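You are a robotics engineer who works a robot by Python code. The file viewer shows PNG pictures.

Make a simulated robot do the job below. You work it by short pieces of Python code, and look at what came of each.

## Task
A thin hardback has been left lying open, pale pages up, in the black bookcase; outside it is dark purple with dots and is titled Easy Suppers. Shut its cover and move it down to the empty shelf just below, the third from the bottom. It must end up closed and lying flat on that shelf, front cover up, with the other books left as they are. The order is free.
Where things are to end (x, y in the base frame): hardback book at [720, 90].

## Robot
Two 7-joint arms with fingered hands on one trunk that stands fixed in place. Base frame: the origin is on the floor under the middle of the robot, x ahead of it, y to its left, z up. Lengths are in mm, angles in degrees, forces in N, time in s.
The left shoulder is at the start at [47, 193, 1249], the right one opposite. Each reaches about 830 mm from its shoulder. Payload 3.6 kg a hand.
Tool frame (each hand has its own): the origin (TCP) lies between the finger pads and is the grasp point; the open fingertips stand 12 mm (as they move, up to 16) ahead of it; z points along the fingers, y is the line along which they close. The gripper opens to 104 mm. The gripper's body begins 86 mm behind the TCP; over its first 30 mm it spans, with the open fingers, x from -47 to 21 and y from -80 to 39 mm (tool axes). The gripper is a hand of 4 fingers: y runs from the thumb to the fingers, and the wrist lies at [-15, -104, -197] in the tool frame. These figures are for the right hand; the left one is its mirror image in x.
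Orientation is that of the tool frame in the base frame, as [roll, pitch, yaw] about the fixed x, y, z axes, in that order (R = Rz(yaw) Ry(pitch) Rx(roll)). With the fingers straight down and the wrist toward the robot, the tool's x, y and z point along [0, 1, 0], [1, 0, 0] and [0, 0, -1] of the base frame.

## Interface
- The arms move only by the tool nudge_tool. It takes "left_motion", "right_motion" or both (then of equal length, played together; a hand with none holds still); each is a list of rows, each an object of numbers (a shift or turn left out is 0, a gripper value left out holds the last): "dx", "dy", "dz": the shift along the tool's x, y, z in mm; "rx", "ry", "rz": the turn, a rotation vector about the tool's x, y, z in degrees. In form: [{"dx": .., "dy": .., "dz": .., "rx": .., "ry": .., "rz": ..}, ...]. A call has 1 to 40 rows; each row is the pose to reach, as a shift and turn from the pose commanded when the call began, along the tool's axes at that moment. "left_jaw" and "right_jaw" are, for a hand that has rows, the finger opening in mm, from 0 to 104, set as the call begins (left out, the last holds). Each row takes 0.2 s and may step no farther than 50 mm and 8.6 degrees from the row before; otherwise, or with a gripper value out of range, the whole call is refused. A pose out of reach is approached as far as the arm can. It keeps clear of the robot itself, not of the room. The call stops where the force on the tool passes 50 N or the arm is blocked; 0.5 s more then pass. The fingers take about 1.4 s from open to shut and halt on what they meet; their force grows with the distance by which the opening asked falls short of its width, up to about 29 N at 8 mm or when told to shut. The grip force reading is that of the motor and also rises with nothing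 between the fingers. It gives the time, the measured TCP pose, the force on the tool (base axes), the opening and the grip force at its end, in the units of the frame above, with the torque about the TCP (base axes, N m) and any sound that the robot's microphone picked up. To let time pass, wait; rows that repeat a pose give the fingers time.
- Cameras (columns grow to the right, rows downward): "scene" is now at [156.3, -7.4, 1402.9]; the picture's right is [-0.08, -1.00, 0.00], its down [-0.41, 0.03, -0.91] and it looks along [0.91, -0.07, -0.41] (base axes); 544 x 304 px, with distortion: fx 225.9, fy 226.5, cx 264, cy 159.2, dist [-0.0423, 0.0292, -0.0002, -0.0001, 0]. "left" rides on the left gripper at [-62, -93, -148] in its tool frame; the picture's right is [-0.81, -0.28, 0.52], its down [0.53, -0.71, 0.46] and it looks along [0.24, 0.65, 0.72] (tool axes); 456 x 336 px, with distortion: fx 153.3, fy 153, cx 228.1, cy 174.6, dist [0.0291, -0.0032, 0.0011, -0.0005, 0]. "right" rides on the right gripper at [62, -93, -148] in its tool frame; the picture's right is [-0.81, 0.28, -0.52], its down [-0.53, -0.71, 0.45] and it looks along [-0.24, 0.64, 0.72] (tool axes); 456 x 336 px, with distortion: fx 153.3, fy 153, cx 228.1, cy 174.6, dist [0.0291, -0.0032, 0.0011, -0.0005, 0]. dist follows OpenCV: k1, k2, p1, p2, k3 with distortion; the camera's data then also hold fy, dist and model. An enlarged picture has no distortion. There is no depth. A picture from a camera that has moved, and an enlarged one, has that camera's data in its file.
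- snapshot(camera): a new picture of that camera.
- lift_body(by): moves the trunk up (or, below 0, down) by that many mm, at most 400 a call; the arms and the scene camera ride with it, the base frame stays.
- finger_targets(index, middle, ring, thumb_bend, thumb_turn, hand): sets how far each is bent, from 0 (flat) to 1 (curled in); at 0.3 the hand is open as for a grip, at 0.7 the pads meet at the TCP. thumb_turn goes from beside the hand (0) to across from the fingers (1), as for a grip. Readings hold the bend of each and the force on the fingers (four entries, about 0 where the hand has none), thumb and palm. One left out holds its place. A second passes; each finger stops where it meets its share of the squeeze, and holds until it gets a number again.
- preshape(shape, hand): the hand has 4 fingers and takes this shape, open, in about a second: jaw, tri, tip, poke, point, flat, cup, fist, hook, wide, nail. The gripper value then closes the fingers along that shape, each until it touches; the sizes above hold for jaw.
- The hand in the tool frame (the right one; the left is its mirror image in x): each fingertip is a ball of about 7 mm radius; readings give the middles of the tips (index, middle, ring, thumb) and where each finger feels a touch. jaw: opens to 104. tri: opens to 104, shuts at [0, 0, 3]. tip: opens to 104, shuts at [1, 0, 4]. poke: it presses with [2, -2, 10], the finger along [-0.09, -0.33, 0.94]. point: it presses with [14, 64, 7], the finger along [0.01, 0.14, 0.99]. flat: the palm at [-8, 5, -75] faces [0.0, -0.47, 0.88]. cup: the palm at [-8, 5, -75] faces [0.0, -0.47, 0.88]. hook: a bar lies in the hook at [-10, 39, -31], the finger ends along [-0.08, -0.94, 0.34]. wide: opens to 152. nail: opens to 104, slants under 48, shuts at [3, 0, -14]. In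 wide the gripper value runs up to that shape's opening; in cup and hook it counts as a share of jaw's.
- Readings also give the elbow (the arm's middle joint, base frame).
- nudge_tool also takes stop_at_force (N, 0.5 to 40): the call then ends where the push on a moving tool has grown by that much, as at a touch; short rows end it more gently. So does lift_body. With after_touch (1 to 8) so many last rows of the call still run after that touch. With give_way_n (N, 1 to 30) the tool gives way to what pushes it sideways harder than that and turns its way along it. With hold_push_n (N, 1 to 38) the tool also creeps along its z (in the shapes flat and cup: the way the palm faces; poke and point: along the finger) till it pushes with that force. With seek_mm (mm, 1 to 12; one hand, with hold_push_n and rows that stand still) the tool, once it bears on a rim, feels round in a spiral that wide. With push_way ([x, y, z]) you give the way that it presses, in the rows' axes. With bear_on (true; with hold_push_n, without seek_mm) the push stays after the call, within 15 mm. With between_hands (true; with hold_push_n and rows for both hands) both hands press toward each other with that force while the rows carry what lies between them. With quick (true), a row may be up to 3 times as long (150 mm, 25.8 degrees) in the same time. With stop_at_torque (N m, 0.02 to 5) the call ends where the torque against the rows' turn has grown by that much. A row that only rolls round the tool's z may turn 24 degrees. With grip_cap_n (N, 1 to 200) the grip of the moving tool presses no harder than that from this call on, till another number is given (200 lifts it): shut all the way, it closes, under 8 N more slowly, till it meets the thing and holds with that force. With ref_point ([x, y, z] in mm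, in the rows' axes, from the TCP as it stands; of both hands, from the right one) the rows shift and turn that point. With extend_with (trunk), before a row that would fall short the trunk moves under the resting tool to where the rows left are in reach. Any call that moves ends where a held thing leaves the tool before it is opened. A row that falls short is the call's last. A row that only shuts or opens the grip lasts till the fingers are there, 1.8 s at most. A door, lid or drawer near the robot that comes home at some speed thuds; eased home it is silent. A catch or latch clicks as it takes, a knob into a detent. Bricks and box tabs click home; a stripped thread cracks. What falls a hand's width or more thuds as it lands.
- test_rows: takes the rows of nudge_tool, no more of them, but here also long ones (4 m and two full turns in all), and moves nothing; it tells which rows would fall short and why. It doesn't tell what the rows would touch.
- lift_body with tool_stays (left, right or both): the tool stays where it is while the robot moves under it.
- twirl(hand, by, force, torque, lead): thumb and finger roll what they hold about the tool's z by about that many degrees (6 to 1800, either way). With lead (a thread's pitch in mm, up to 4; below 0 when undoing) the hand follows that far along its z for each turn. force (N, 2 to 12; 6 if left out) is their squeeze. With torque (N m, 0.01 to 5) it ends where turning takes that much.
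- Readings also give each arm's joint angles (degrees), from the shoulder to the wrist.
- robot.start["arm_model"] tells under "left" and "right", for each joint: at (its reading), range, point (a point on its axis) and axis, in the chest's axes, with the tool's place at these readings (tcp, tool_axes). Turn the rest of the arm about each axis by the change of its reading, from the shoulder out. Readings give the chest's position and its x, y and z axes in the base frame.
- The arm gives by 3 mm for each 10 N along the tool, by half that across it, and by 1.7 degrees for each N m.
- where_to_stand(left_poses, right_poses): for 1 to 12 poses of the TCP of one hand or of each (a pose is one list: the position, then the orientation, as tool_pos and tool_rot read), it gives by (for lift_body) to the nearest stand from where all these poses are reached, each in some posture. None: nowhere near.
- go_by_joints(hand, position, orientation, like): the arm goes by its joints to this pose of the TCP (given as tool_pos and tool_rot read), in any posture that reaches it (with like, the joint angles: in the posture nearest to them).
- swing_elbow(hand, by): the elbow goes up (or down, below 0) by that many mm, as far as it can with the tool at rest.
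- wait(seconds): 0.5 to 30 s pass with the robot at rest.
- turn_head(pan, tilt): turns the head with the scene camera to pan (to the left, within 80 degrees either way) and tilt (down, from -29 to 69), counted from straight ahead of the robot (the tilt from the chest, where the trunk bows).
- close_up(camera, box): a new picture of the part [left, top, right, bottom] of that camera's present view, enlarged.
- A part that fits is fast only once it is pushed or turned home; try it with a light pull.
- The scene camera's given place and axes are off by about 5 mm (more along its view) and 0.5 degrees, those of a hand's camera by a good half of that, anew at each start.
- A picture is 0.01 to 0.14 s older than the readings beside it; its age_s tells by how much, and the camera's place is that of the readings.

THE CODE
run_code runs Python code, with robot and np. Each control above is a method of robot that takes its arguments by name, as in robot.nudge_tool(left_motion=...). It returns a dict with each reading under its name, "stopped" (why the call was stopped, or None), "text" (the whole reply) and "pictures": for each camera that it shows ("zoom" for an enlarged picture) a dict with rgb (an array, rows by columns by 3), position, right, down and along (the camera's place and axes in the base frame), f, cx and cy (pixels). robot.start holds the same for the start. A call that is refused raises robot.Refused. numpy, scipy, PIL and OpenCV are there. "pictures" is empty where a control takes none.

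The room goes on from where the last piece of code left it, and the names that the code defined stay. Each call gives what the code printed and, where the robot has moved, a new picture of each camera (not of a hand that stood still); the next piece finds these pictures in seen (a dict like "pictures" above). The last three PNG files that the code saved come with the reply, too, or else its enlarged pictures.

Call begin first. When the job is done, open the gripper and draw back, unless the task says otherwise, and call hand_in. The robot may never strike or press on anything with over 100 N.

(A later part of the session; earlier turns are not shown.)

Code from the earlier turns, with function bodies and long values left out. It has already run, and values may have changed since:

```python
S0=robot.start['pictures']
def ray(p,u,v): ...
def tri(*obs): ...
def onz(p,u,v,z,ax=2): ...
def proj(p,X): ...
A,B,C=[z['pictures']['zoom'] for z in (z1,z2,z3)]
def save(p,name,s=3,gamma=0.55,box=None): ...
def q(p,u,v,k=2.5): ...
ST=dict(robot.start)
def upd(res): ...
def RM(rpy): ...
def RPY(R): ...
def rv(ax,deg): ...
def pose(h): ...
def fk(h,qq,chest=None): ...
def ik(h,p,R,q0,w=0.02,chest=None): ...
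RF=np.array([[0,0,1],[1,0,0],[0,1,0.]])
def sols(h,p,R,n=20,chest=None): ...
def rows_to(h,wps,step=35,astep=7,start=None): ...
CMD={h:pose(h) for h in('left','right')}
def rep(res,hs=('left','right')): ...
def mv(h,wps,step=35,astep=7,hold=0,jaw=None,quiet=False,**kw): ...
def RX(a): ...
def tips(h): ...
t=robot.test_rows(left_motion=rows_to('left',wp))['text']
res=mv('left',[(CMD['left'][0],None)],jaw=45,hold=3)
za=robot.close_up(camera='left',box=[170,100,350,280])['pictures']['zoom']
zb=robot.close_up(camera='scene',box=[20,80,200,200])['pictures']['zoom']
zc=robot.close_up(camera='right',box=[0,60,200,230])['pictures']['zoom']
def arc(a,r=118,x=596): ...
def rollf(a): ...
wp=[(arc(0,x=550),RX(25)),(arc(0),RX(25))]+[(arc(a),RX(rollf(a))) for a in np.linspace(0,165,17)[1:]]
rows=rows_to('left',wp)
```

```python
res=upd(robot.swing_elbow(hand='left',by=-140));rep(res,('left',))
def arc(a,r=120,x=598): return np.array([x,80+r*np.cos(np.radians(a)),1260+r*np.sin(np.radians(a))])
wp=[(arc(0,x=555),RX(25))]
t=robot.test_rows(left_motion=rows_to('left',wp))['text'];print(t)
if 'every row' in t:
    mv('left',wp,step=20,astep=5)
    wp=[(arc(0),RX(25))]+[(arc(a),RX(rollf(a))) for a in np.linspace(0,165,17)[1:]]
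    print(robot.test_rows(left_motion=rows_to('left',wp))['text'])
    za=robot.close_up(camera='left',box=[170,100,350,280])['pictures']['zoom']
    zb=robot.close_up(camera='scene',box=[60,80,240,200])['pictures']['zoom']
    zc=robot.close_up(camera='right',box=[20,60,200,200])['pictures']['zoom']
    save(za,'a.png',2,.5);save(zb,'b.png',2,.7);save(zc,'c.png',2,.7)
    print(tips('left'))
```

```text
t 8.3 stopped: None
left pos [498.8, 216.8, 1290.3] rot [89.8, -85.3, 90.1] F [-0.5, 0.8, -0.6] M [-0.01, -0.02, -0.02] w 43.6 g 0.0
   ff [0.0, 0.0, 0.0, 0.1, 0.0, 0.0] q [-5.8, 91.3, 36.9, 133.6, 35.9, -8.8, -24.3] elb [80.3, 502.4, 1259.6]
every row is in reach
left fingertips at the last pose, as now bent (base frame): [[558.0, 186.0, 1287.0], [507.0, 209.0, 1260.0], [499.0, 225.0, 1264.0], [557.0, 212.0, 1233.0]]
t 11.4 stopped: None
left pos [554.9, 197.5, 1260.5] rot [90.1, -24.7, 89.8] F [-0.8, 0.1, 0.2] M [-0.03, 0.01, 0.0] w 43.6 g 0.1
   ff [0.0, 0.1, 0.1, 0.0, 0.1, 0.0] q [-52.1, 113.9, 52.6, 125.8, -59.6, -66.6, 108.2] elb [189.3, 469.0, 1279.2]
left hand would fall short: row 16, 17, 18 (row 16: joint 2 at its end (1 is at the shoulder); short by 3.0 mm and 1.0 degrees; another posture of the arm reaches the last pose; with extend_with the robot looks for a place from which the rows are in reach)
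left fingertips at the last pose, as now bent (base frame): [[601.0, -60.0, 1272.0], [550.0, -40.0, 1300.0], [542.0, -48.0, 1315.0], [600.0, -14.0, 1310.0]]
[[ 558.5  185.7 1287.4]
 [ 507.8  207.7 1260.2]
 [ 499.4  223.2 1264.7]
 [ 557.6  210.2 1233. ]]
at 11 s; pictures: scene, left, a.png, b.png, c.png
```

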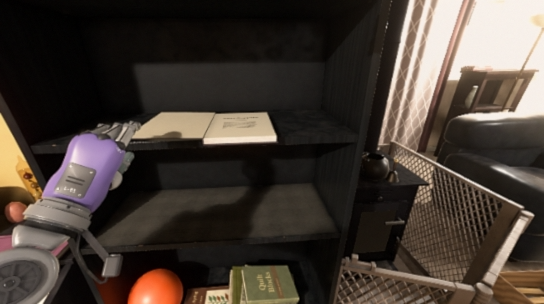

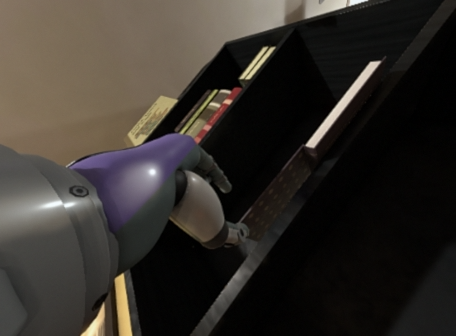

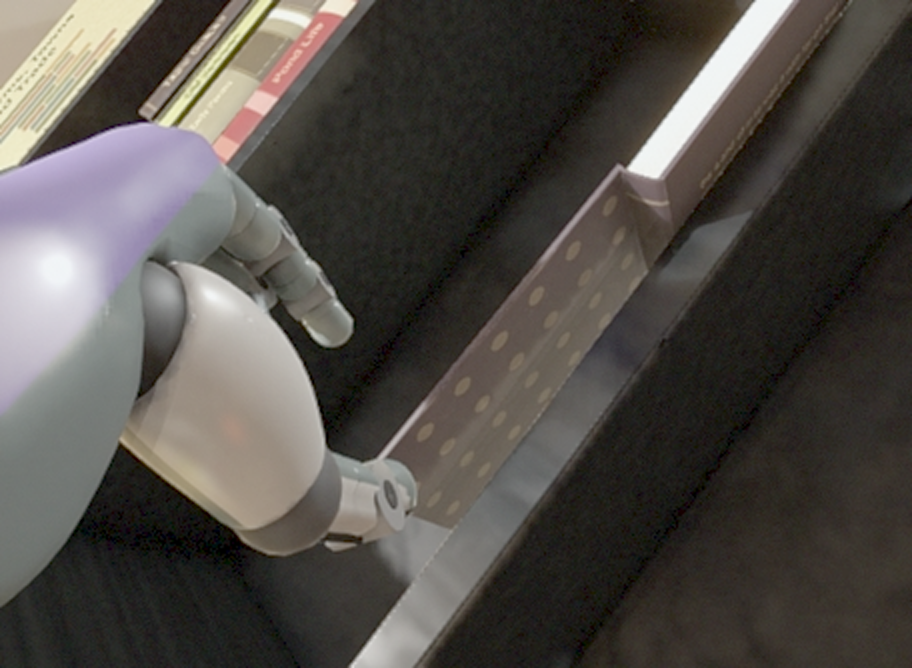

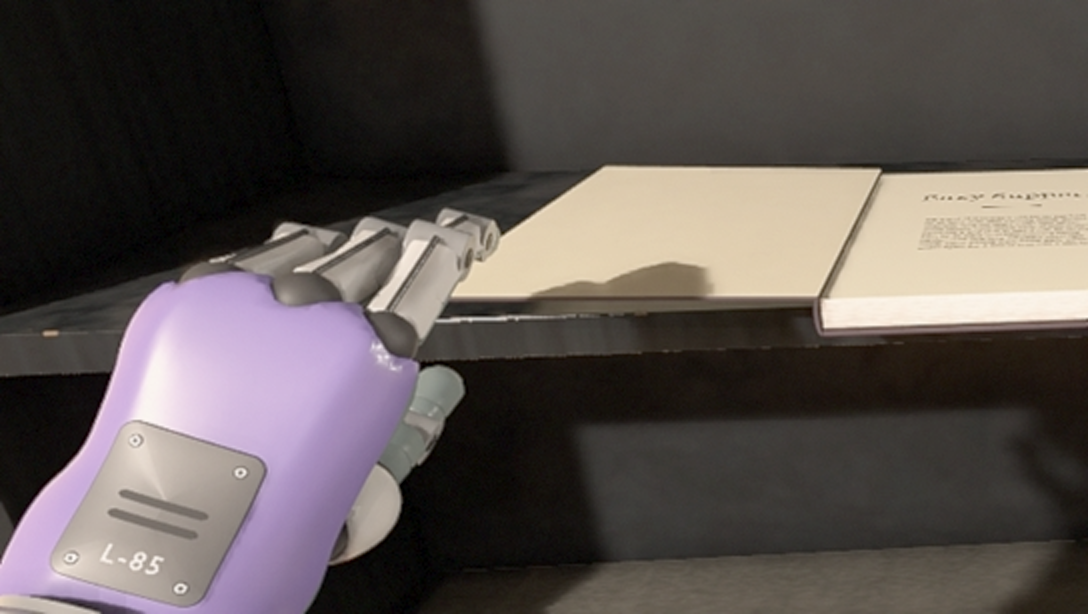

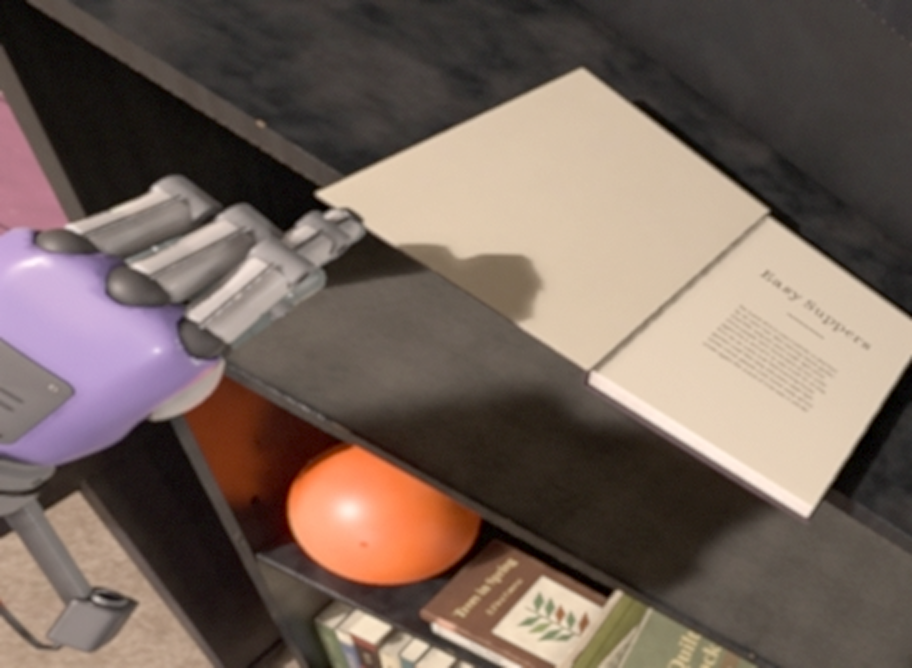

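```python
def ori(a,r1,yaw): return rv([0,0,1],yaw*a/165)@RX(25+a*(r1-25)/165)
for r1,yaw in [(130,-10),(130,-20),(120,-10),(120,-15),(110,0),(110,-10),(140,-20)]:
    wp=[(arc(0),RX(25))]+[(arc(a),ori(a,r1,yaw)) for a in np.linspace(0,168,17)[1:]]
    print(r1,yaw,robot.test_rows(left_motion=rows_to('left',wp,astep=8.4))['text'])
```

```text
130 -10 left hand would fall short: row 18 (row 18: joint 2 at its end (1 is at the shoulder); short by 20.0 mm and 6.0 degrees; another posture of the arm reaches the last pose; with extend_with the robot looks for a place from which the rows are in reach)
left fingertips at the last pose, as now bent (base frame): [[597.0, -61.0, 1265.0], [550.0, -33.0, 1294.0], [541.0, -40.0, 1308.0], [604.0, -17.0, 1305.0]]
130 -20 every row is in reach
left fingertips at the last pose, as now bent (base frame): [[593.0, -61.0, 1265.0], [552.0, -25.0, 1294.0], [542.0, -30.0, 1308.0], [608.0, -19.0, 1305.0]]
120 -10 every row is in reach
left fingertips at the last pose, as now bent (base frame): [[597.0, -64.0, 1269.0], [551.0, -31.0, 1295.0], [542.0, -36.0, 1310.0], [605.0, -14.0, 1301.0]]
120 -15 every row is in reach
left fingertips at the last pose, as now bent (base frame): [[594.0, -64.0, 1269.0], [551.0, -27.0, 1295.0], [542.0, -31.0, 1310.0], [607.0, -15.0, 1301.0]]
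110 0 left hand would fall short: row 17, 18 (row 17: joint 2 at its end (1 is at the shoulder); short by 4.0 mm and 1.0 degrees; another posture of the arm reaches the last pose; with extend_with the robot looks for a place from which the rows are in reach)
left fingertips at the last pose, as now bent (base frame): [[601.0, -66.0, 1274.0], [550.0, -38.0, 1295.0], [542.0, -41.0, 1311.0], [600.0, -11.0, 1296.0]]
110 -10 every row is in reach
left fingertips at the last pose, as now bent (base frame): [[596.0, -67.0, 1274.0], [551.0, -30.0, 1295.0], [543.0, -31.0, 1311.0], [605.0, -11.0, 1296.0]]
140 -20 every row is in reach
left fingertips at the last pose, as now bent (base frame): [[594.0, -57.0, 1261.0], [551.0, -26.0, 1294.0], [540.0, -34.0, 1306.0], [606.0, -22.0, 1309.0]]
at 11 s; pictures: scene
```

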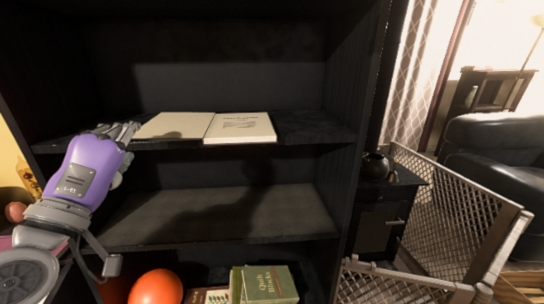

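```python
def arc(a,r=115,x=598): return np.array([x,80+r*np.cos(np.radians(a)),1260+r*np.sin(np.radians(a))])
res=mv('left',[(arc(0),RX(25))],step=8,stop_at_force=4)
if not res['stopped']:
    res=mv('left',[(arc(a),ori(a,125,-15)) for a in np.arange(3,46,3)],stop_at_force=6)
print(tips('left'))
def look3(bl=[170,100,350,280],bs=[110,50,310,190],br=[20,40,220,200]):
    global za,zb,zc
    za=robot.close_up(camera='left',box=bl)['pictures']['zoom']
    zb=robot.close_up(camera='scene',box=bs)['pictures']['zoom']
    zc=robot.close_up(camera='right',box=br)['pictures']['zoom']
    save(za,'a.png',2,.55);save(zb,'b.png',2,.7);save(zc,'c.png',2,.7)
look3()
```

```text
t 13.6 stopped: None
left pos [597.0, 193.3, 1260.6] rot [90.1, -24.9, 89.7] F [0.7, 0.2, 0.1] M [0.01, 0.04, 0.01] w 43.6 g 0.0
   ff [0.0, 0.0, 0.1, 0.0, 0.0, 0.0] q [-53.2, 120.2, 54.0, 116.7, -58.3, -65.8, 112.6] elb [221.4, 450.3, 1285.3]
t 17.7 stopped: None
left pos [597.7, 160.9, 1341.3] rot [89.6, -52.1, 86.4] F [0.0, 0.3, -0.8] M [0.0, 0.01, -0.04] w 44.6 g 0.1
   ff [0.0, 0.0, 0.0, 0.0, 0.2, 0.0] q [-32.9, 118.9, 51.6, 115.5, -56.1, -35.4, 100.3] elb [195.7, 456.1, 1337.6]
[[ 599.6  137.8 1359.8]
 [ 551.3  173.2 1345.4]
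 [ 543.6  185.4 1356.5]
 [ 602.6  185.2 1322.7]]
at 18 s; pictures: scene, left, a.png, b.png, c.png
```

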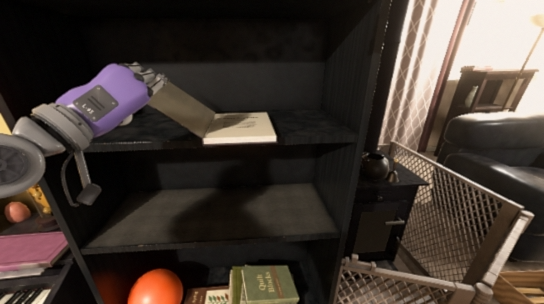

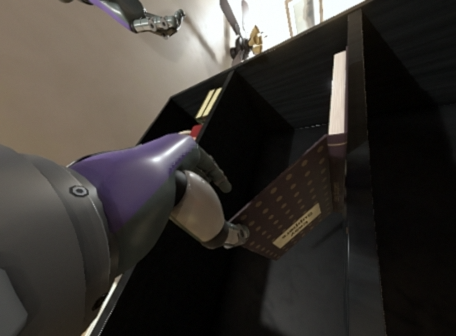

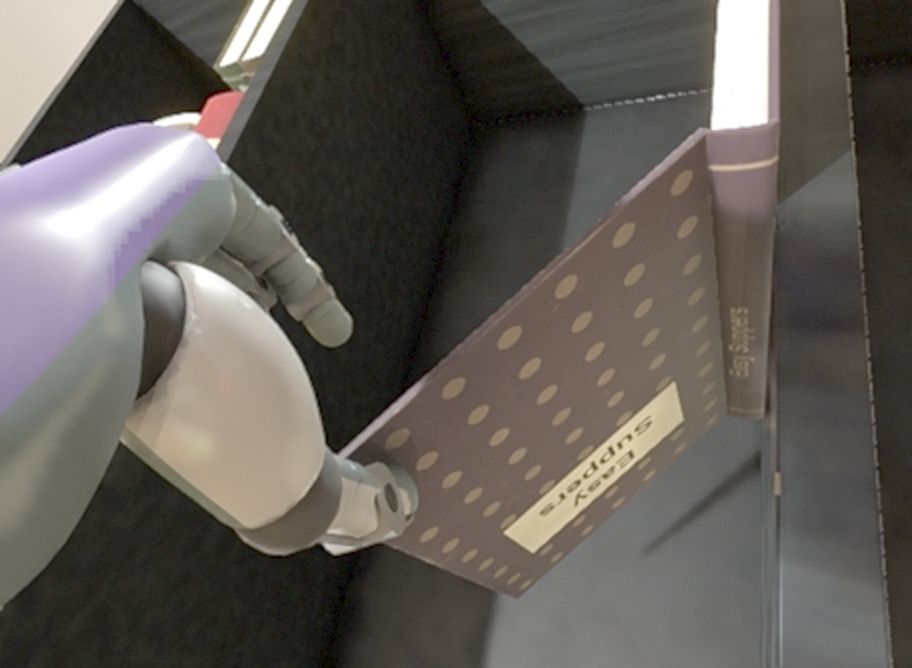

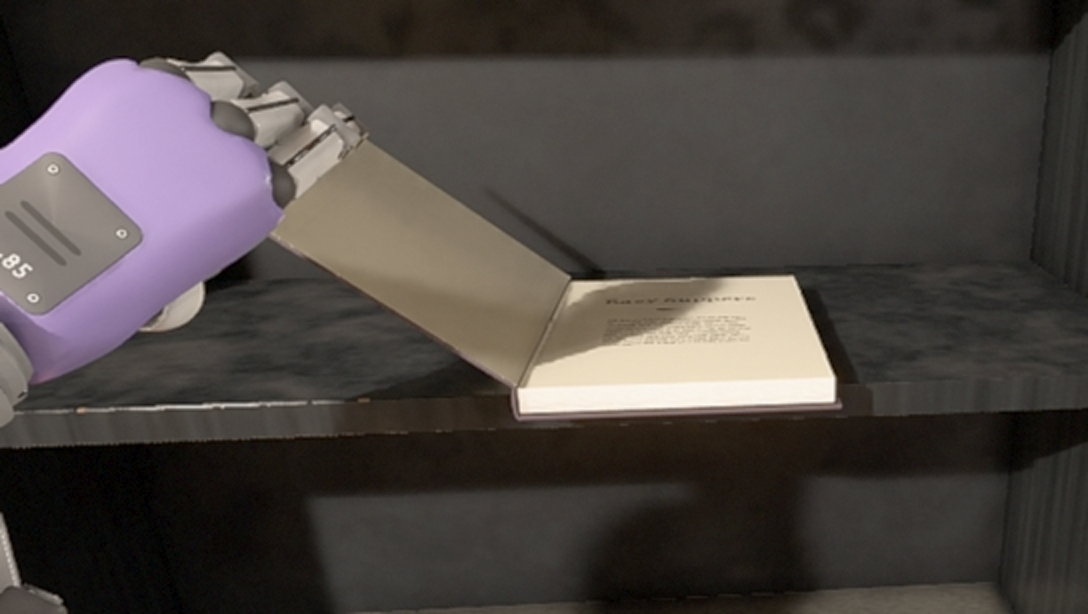

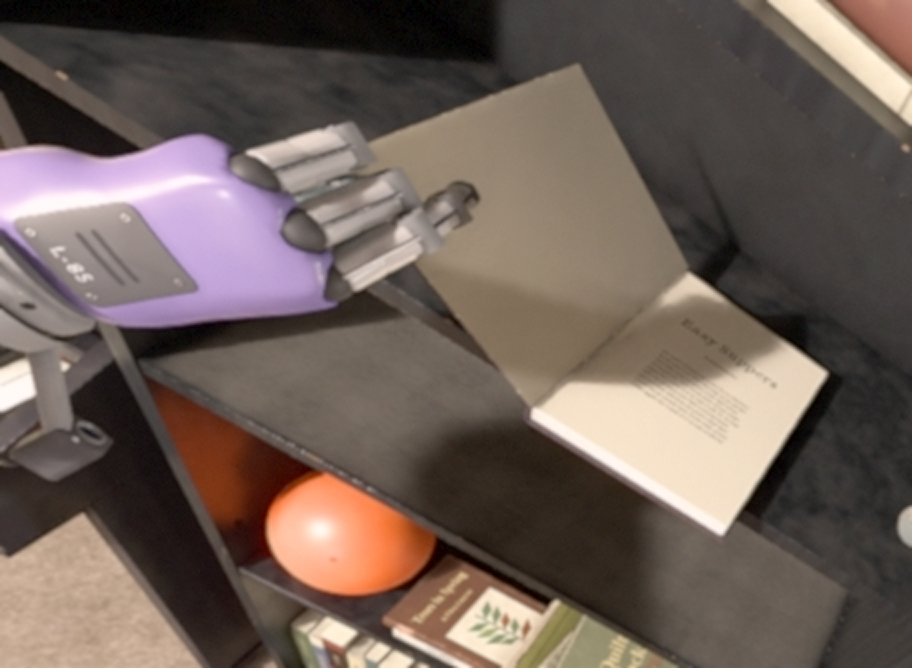

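```python
res=mv('left',[(arc(a,x=600),ori(a,125,-15)) for a in np.arange(48,124,3)],stop_at_force=6,jaw=30)
print(tips('left'))
look3(bs=[130,40,330,180])
```

```text
t 24.5 stopped: None
left pos [599.5, 15.9, 1356.5] rot [-91.1, -80.5, -100.3] F [0.0, -0.4, 0.2] M [-0.01, -0.01, -0.04] w 30.4 g 0.1
   ff [0.2, 0.0, 0.0, 0.0, 0.0, 0.0] q [-15.5, 146.1, 44.6, 106.7, -46.4, -10.9, 79.2] elb [222.4, 350.0, 1452.9]
[[ 598.8   -6.2 1352.9]
 [ 553.9   28.1 1366.3]
 [ 545.6   29.5 1382.4]
 [ 607.5   37.8 1359.9]]
at 24 s; pictures: scene, left, a.png, b.png, c.png
```

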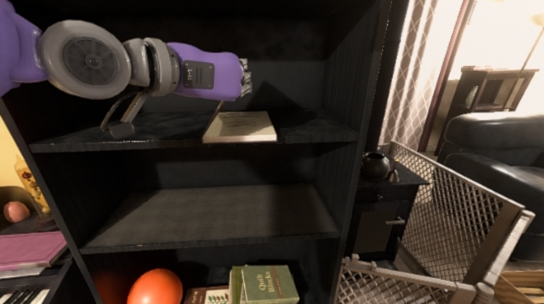

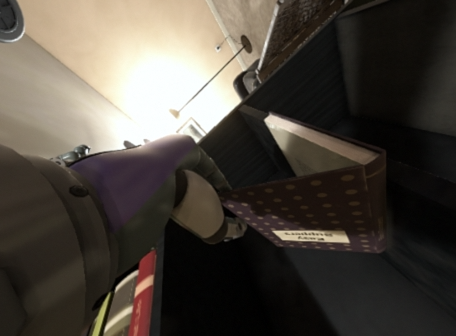

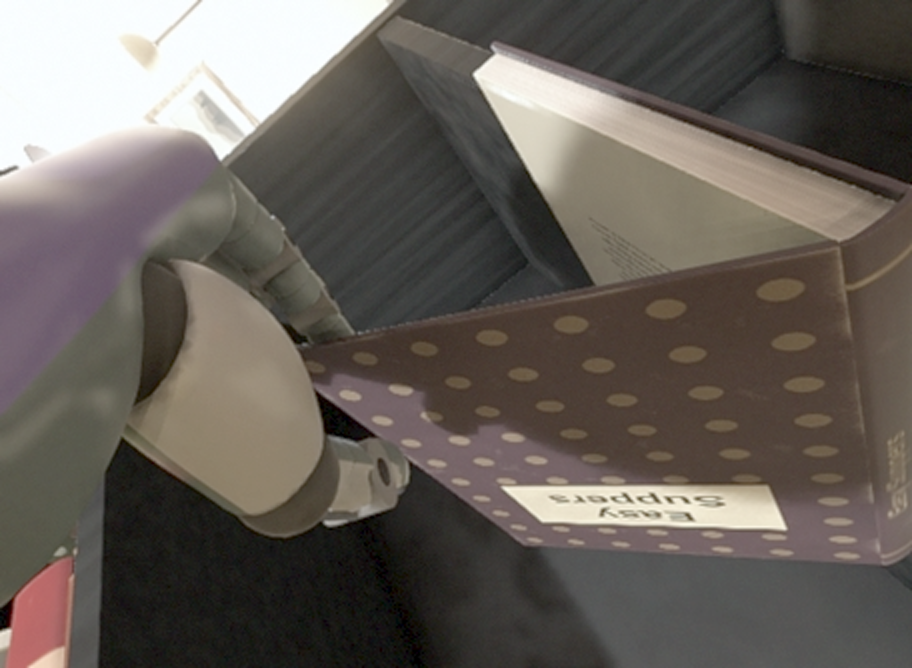

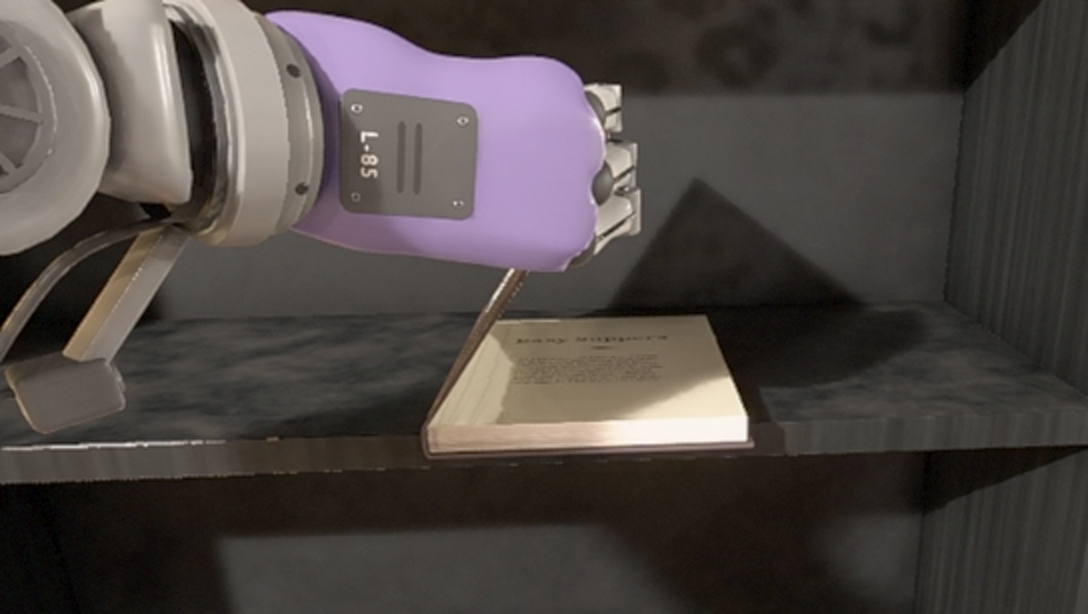

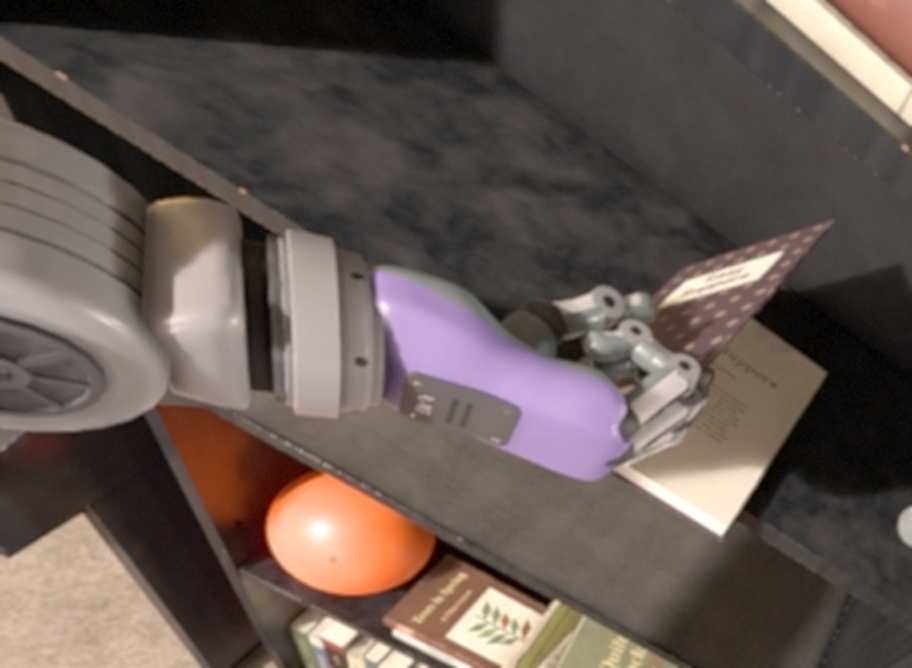

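```python
wp=[(arc(a,x=600),ori(a,125,-18 if a>135 else -15-3*(a-123)/12)) for a in np.arange(125,167,2.5)]
t=robot.test_rows(left_motion=rows_to('left',wp))['text'];print(t)
if 'every row' in t:
    res=mv('left',wp,stop_at_force=4)
    print(tips('left'))
    look3(bs=[150,60,330,180])
```

```text
every row is in reach
left fingertips at the last pose, as now bent (base frame): [[597.0, -50.0, 1277.0], [554.0, -19.0, 1299.0], [544.0, -23.0, 1314.0], [608.0, -15.0, 1303.0]]
t 28.4 stopped: None
left pos [597.7, -32.0, 1288.9] rot [-90.4, -55.3, -107.5] F [0.0, 0.4, -0.3] M [-0.01, -0.02, -0.01] w 30.4 g 0.2
   ff [0.3, 0.0, 0.0, 0.0, 0.0, 0.0] q [-33.6, 146.7, 64.8, 104.5, 70.3, -15.8, -67.8] elb [278.7, 341.7, 1397.7]
[[ 595.6  -50.5 1276.4]
 [ 552.5  -18.9 1299. ]
 [ 542.3  -23.1 1313.5]
 [ 607.   -14.6 1301.8]]
at 28 s; pictures: scene, left, a.png, b.png, c.png
```

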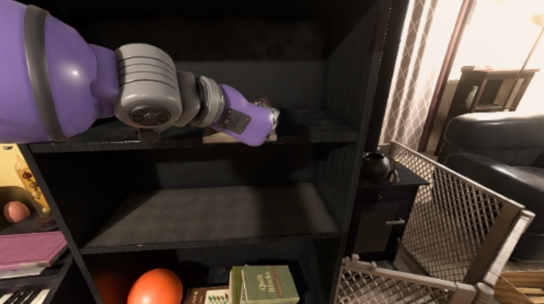

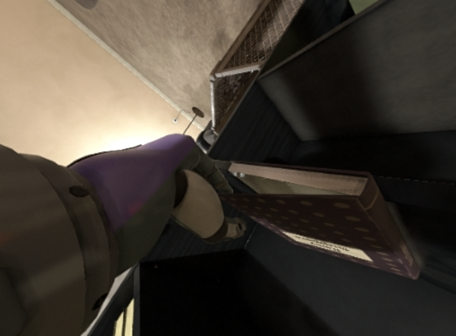

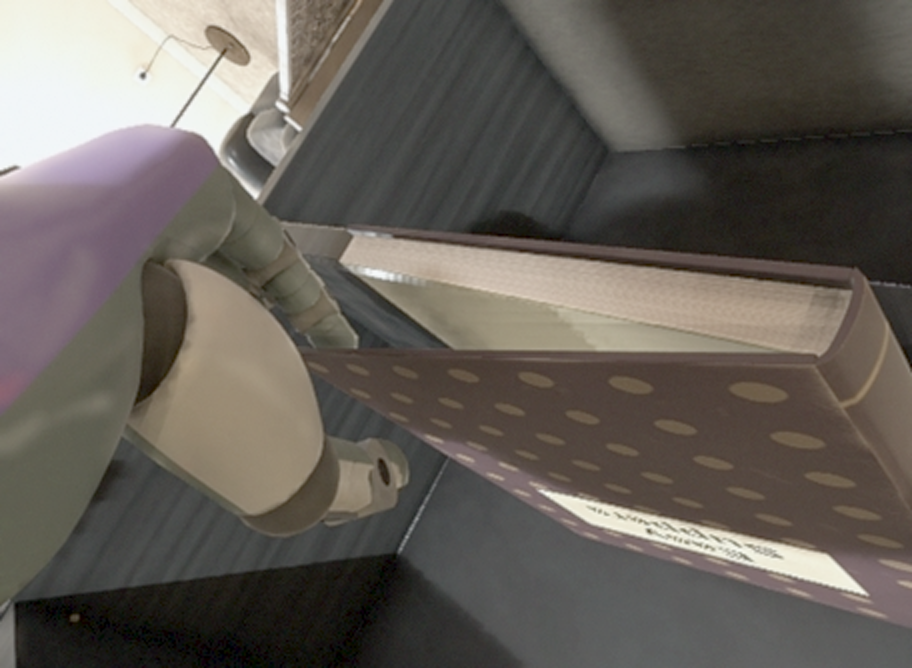

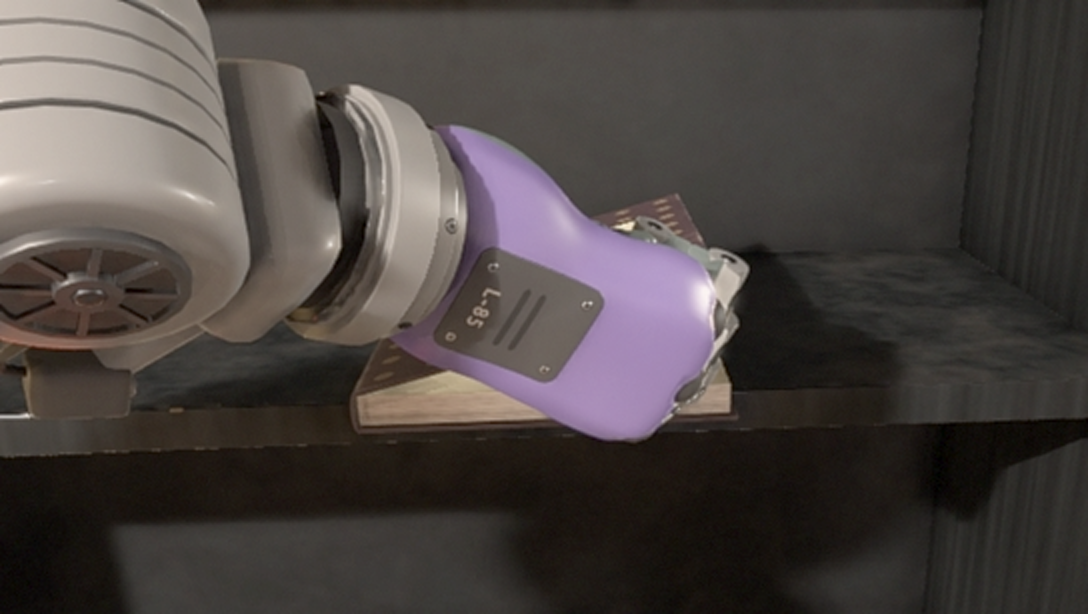

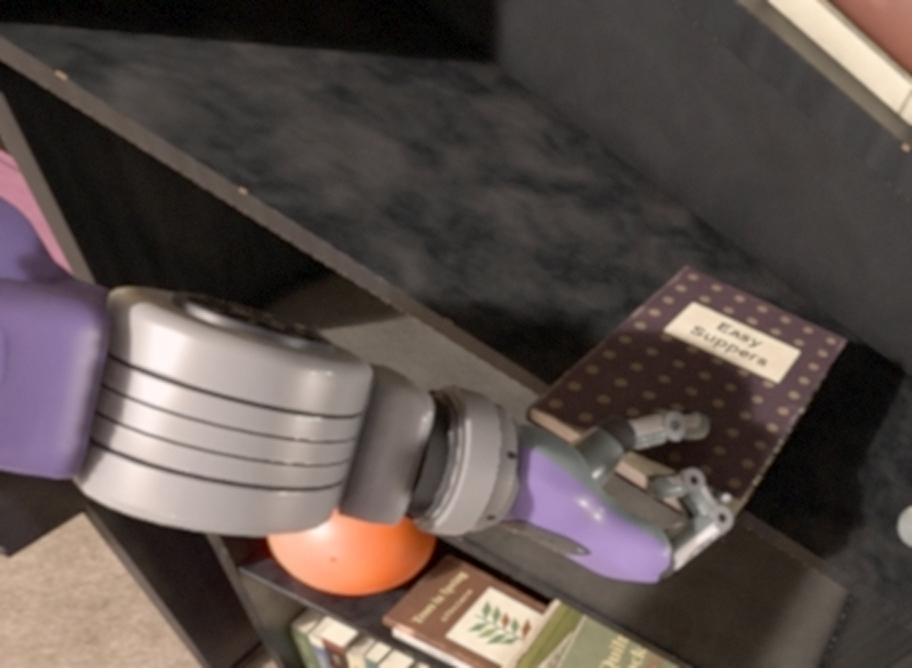

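```python
p,R=CMD['left']
wp=[(p+[-3,0,-6],None),(p+[-25,0,-7],None),(p+[-50,15,-3],None)]
t=robot.test_rows(left_motion=rows_to('left',wp,step=5))['text'];print(t)
if 'every row' in t:
    res=mv('left',wp,step=5,stop_at_force=4)
    print(tips('left'))
    look3(bs=[150,60,330,180])
```

```text
every row is in reach
left fingertips at the last pose, as now bent (base frame): [[547.0, -35.0, 1274.0], [504.0, -4.0, 1296.0], [494.0, -8.0, 1311.0], [558.0, 0.0, 1300.0]]
t 31.4 stopped: None
left pos [549.5, -17.2, 1287.4] rot [-90.4, -55.3, -107.4] F [0.0, -0.5, -0.4] M [0.0, 0.02, 0.0] w 30.4 g 0.1
   ff [0.1, 0.0, 0.0, 0.0, 0.1, 0.1] q [-34.2, 139.0, 69.8, 117.1, 60.8, -23.1, -59.4] elb [261.8, 378.7, 1384.9]
  >> heard: thud
[[ 547.4  -35.7 1274.9]
 [ 504.2   -4.2 1297.5]
 [ 494.    -8.4 1312. ]
 [ 558.8    0.2 1300.3]]
at 31 s; pictures: scene, left, a.png, b.png, c.png
```

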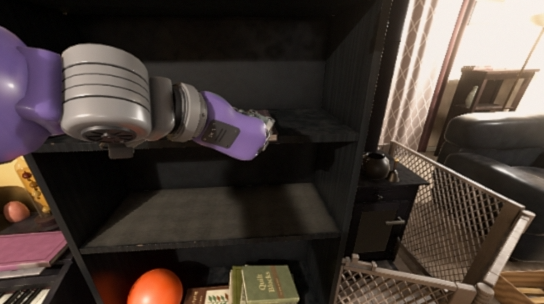

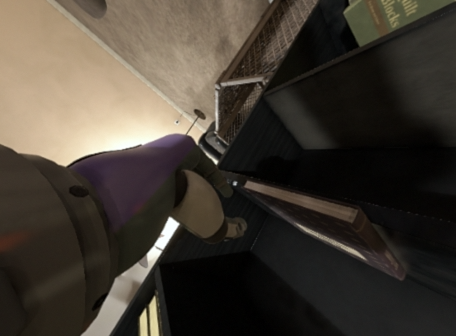

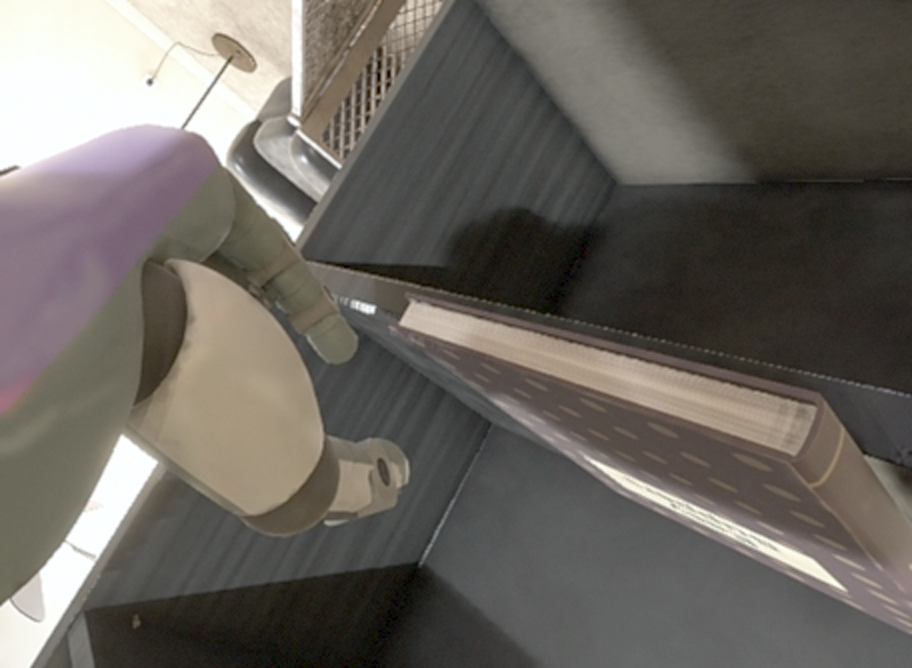

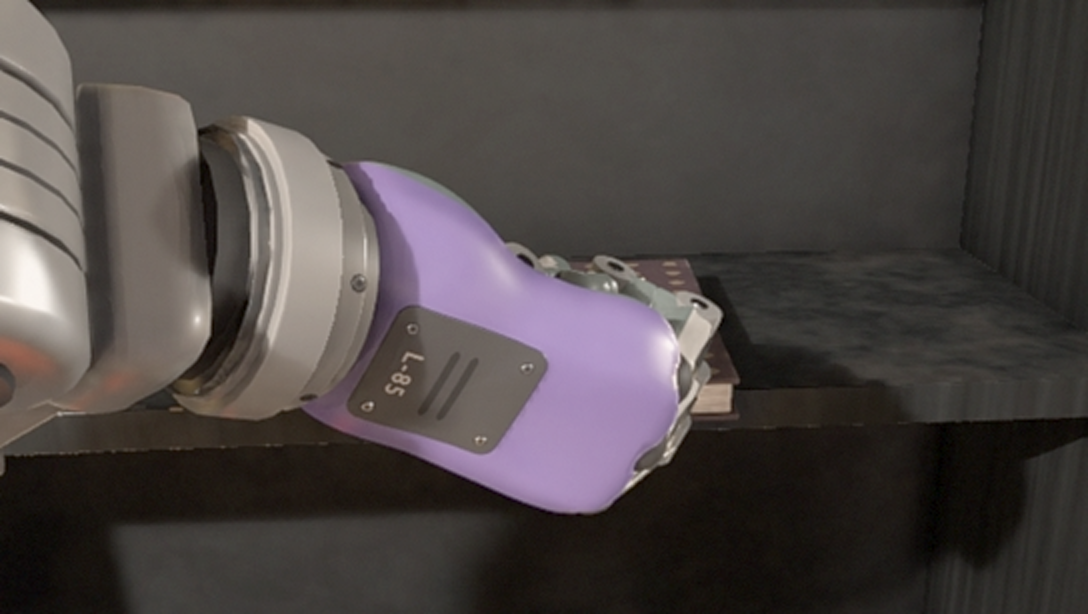

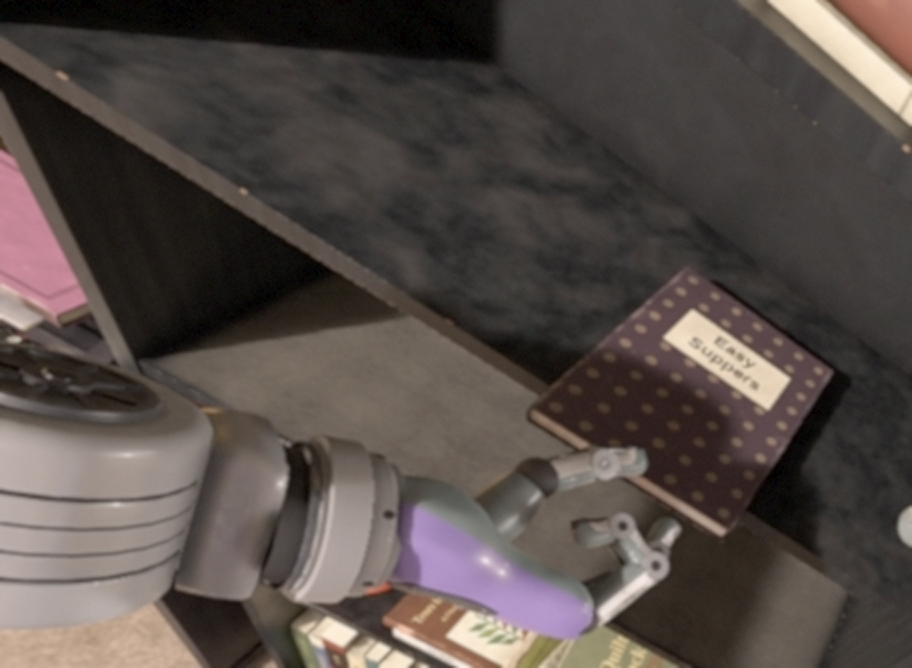

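```python
wp=[([530,60,1300],rv([0,0,1],-12)@RX(110)),([510,240,1290],RX(80))]
t=robot.test_rows(left_motion=rows_to('left',wp))['text'];print(t)
if 'every row' in t:
    res=mv('left',wp)
    res=upd(robot.preshape(shape='jaw',hand='left'));print(res['left_fingertips'])
    look3(bl=[200,80,340,200],bs=[180,90,300,160],br=[120,80,220,170])
    q0=np.array(ST['left_joint angles'])
    for P,R in [([520,240,1230],RX(10)),([520,150,1230],RX(0))]:
        for x in sols('left',P,R,10):
            path=np.array([fk('left',q0+(x-q0)*s)[0] for s in np.linspace(0,1,11)])
            print(x,fk('left',x)[2][3],path.min(0),path.max(0))
```

```text
every row is in reach
left fingertips at the last pose, as now bent (base frame): [[513.0, 217.0, 1294.0], [462.0, 245.0, 1298.0], [454.0, 250.0, 1313.0], [512.0, 262.0, 1286.0]]
t 33.8 stopped: None
left pos [506.8, 238.4, 1290.0] rot [91.0, -80.0, 89.0] F [0.3, -0.1, -0.5] M [-0.01, -0.01, 0.01] w 30.4 g 0.1
   ff [0.0, 0.0, 0.1, 0.0, 0.1, 0.0] q [-51.9, 89.2, 80.3, 130.2, 20.4, -3.3, -7.3] elb [69.8, 505.6, 1250.5]
[[-5.6, 57.6, 2.5], [11.3, 52.1, 3.7], [26.9, 50.5, 2.1], [0.3, -57.7, 2.8]]
[ 22.7  21.1   5.7 129.3 -10.9  -5.9  23.5] [ 90.9 308.2 960.1] [ 466.6  239.1 1193.5] [ 520.   404.9 1290.1]
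[ 48.3  71.  -46.6 129.3 -71.  -56.  110.6] [ 122.9  481.2 1150.7] [ 507.6  239.1 1197. ] [ 533.4  343.6 1290.1]
[ 22.4  38.6  -4.1 129.3 -69.3 -20.2  90.2] [  87.6  386.1 1004.7] [ 490.3  239.1 1200.7] [ 520.   381.7 1290.1]
[ 77.8  75.3 -80.3 129.3 -68.9 -65.5 114.6] [ 140.4  487.8 1195.7] [ 507.6  239.1 1187. ] [ 540.3  336.  1290.1]
[ 22.2  29.2   1.3 129.3 -56.8 -11.2  73.2] [ 87.6 345.7 977.6] [ 477.5  239.1 1197.8] [ 520.   392.9 1290.1]
[ 71.1  75.  -72.8 129.3 110.7  63.7 -66.2] [ 136.9  487.3 1187.5] [ 467.5  204.8 1230. ] [ 520.   240.  1290.1]
[ 25.9   4.   14.9 129.3  67.6 -18.1 -63.3] [108.2 222.2 942.3] [ 443.6  239.1 1167. ] [ 520.   454.9 1292.1]
[ 24.3  10.9  11.1 129.3  57.1 -11.3 -49.4] [ 99.6 257.4 946.1] [ 453.6  239.1 1179.4] [ 520.   432.5 1290.1]
[ 76.4  75.3 -78.7 129.3 -69.  -65.1 114.4] [ 139.7  487.7 1194. ] [ 507.6  239.1 1187.5] [ 540.   336.3 1290.1]
[ 56.3  73.  -56.  129.3 109.7  59.2 -68. ] [ 128.4  484.5 1165.9] [ 470.3  214.5 1230. ] [ 520.   240.  1290.1]
[ 24.   -9.5  -0.9 131.   27.1  -9.6 -35.3] [ 98.9 141.2 943.6] [ 437.6  150.  1112.8] [ 520.   441.6 1290.1]
[  24.1  -16.4    2.9  130.9 -128.5   14.4  117. ] [ 98.9 106.6 951.6] [ 425.4  150.  1125.5] [ 520.   429.9 1290.1]
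[ 64.6  53.4 -65.7 131.  114.6  70.8 -82.8] [ 201.9  427.7 1109.3] [ 459.8  150.  1230. ] [ 520.   239.9 1291.7]
[ 24.  -12.5   0.7 131.   40.3 -11.4 -49.8] [ 98.6 126.2 946.5] [ 433.2  150.  1106.1] [ 520.   448.9 1290.1]
[ 24.3  -2.8  -4.5 131.  -15.3  -8.8  10.3] [100.8 175.4 940.1] [ 447.3  150.  1124.6] [ 520.   428.5 1290.1]
[ 24.2  -4.9  -3.4 131.   -1.6  -8.5  -4.4] [100.  164.7 940.7] [ 444.4  150.  1121.5] [ 520.   432.  1290.1]
[ 26.2  10.2 -11.9 130.9 -58.8 -18.1  60.1] [110.  242.6 945.3] [ 466.1  150.  1137.1] [ 520.   412.3 1290.1]
[-58.9 132.4  49.  130.9 128.2 103.5 -63.3] [ 273.4  408.7 1274. ] [ 421.6   62.  1230. ] [ 520.   239.1 1321.6]
[ 24.1  -6.2  -2.7 131.    6.9  -8.5 -13.5] [ 99.6 158.3 941.3] [ 442.5  150.  1119.4] [ 520.   434.4 1290.1]
[ 52.2  48.6 -51.1 131.  112.7  61.9 -87.1] [ 182.6  412.  1069.4] [ 463.9  150.  1230. ] [ 520.   255.6 1290.1]
at 35 s; pictures: scene, left, a.png, b.png, c.png
```

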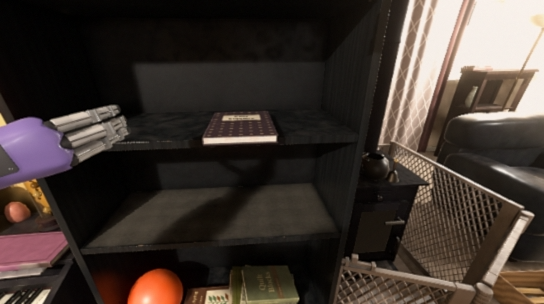

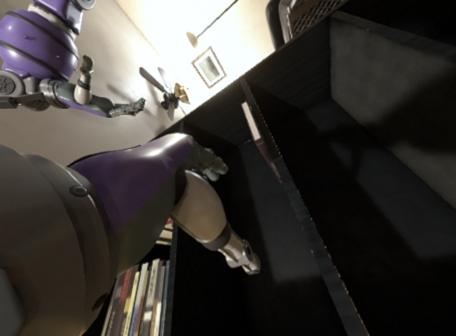

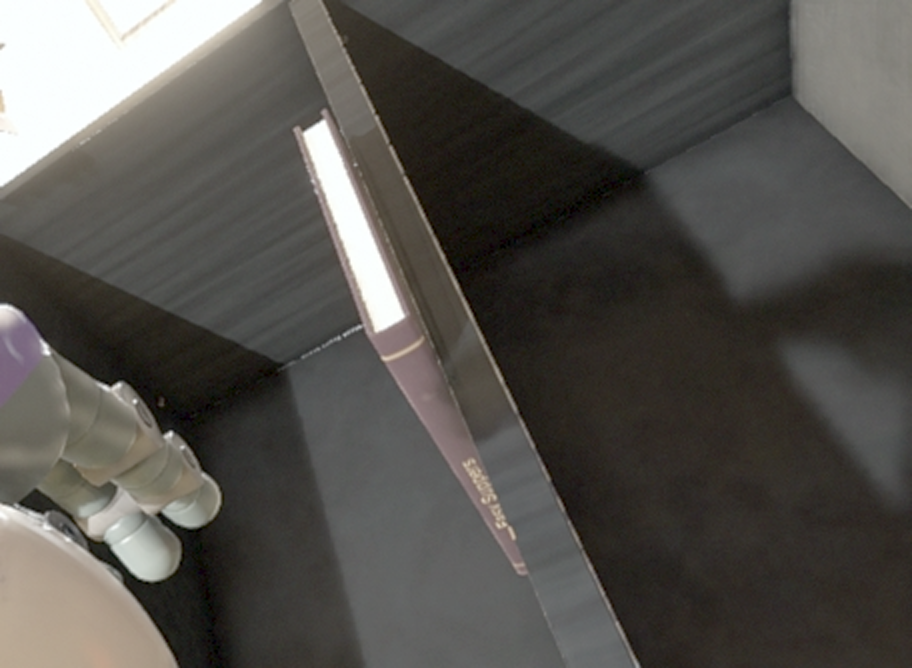

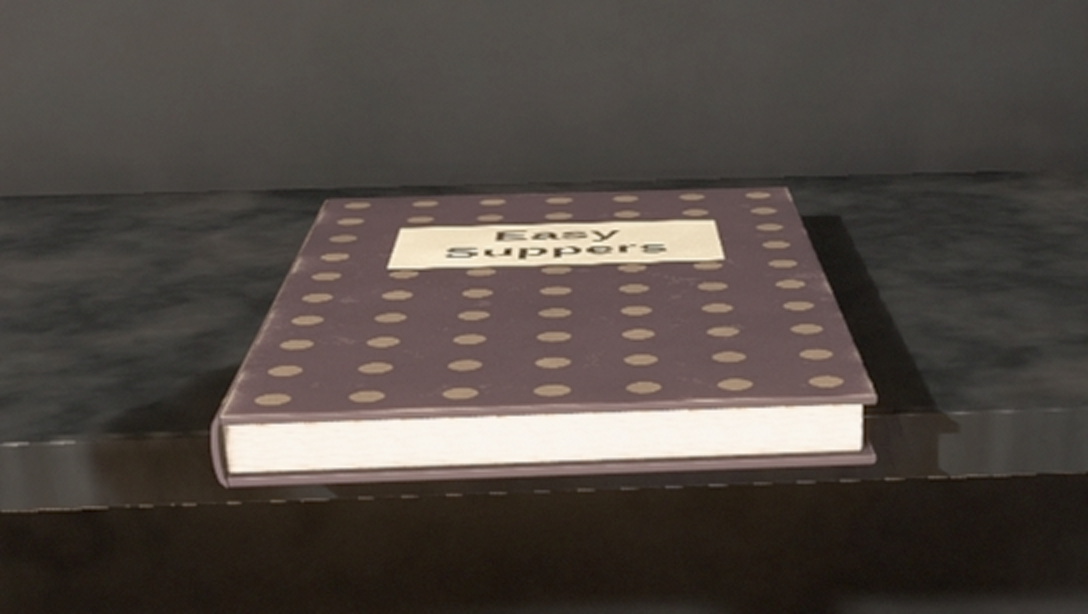

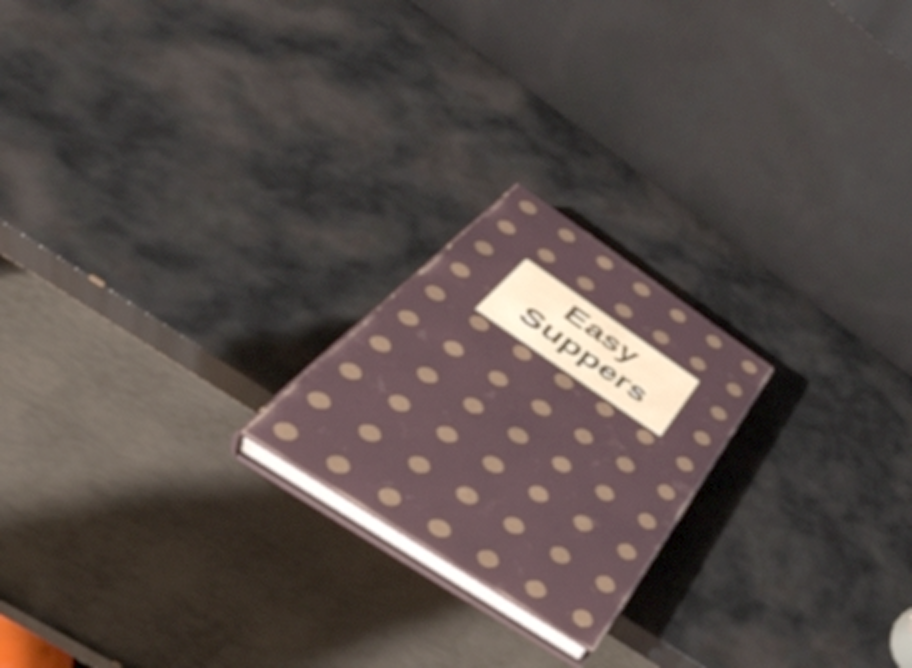

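```python
print('NR top',*tri(q(za,293,129,2),q(zb,876,398,2),q(zc,591,650,2)))
print('NR bot',*tri(q(za,326,110,2),q(zb,876,462,2)))
print('NL top',*tri(q(za,370,337,2),q(zb,221,416,2),q(zc,241,432,2)))
print('NL bot',*tri(q(za,411,316,2),q(zb,224,486,2)))
print('FL top',*tri(q(za,518,574,2),q(zb,325,200,2),q(zc,517,183,2)))
print('FR top',*tri(q(zb,787,187,2),q(zc,774,369,2)))
print('peg',*tri(q(zc,97,280,2),q(S0['scene'],497,355)))
res=upd(robot.go_by_joints(hand='left',position=[520,240,1230],orientation=list(RPY(RX(10))),like=[25,45,-10,129,-70,-27,95]))
rep(res,('left',));CMD['left']=pose('left')
print(res['chest position'],res['chest axes'])
```

```text
NR top [ 586.   -66.2 1255.4] [3.2 3.5 2.8]
NR bot [ 589.4  -70.  1238.3] [3.1 3.1]
NL top [ 587.7   82.  1254.2] [3.5 3.3 2.5]
NL bot [ 588.8   81.1 1237.2] [2.9 2.9]
FL top [ 798.8   82.9 1255.8] [4.6 2.9 2.7]
FR top [ 791.4  -65.4 1262.2] [1. 1.]
peg [ 597.1  119.  1259.5] [30. 30.]
Traceback (most recent call last):
  File "code16", line 9, in <module>
    res=upd(robot.go_by_joints(hand='left',position=[520,240,1230],orientation=list(RPY(RX(10))),like=[25,45,-10,129,-70,-27,95]))
            ~~~~~~~~~~~~~~~~~~^^^^^^^^^^^^^^^^^^^^^^^^^^^^^^^^^^^^^^^^^^^^^^^^^^^^^^^^^^^^^^^^^^^^^^^^^^^^^^^^^^^^^^^^^^^^^^^^^^^
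Refused: it found no way there; nothing moved
at 37 s; pictures: scene
```

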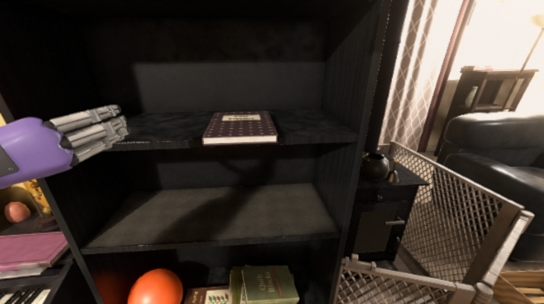

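```python
q0=np.array(ST['left_joint angles'])
P,R=np.array([510,260,1250.]),RX(70)
x,e=ik('left',P,R,np.array([10,65,15,130,20,-20,-10]));print(x,e)
path=np.array([fk('left',q0+(x-q0)*s)[0] for s in np.linspace(0,1,11)]);print(path.min(0),path.max(0))
try:
    res=upd(robot.go_by_joints(hand='left',position=list(P),orientation=list(RPY(R)),like=list(x)))
    rep(res,('left',));CMD['left']=pose('left')
except robot.Refused as ex: print(ex)
```

```text
[  8.6  76.1  15.2 128.1  18.7   1.4 -10.9] 0.006414389257261229
[ 505.4  239.1 1250. ] [ 510.   278.1 1290.1]
t 41.4 stopped: None
left pos [509.1, 259.4, 1250.3] rot [89.7, -70.2, 90.4] F [-0.1, 0.4, -0.9] M [-0.04, -0.02, 0.01] w 96.1 g 0.0
   ff [0.1, 0.0, 0.0, 0.1, 0.0, 0.1] q [7.8, 76.6, 17.2, 128.5, 19.6, 1.0, -11.2] elb [62.6, 499.7, 1173.3]
at 41 s; pictures: scene, left
```

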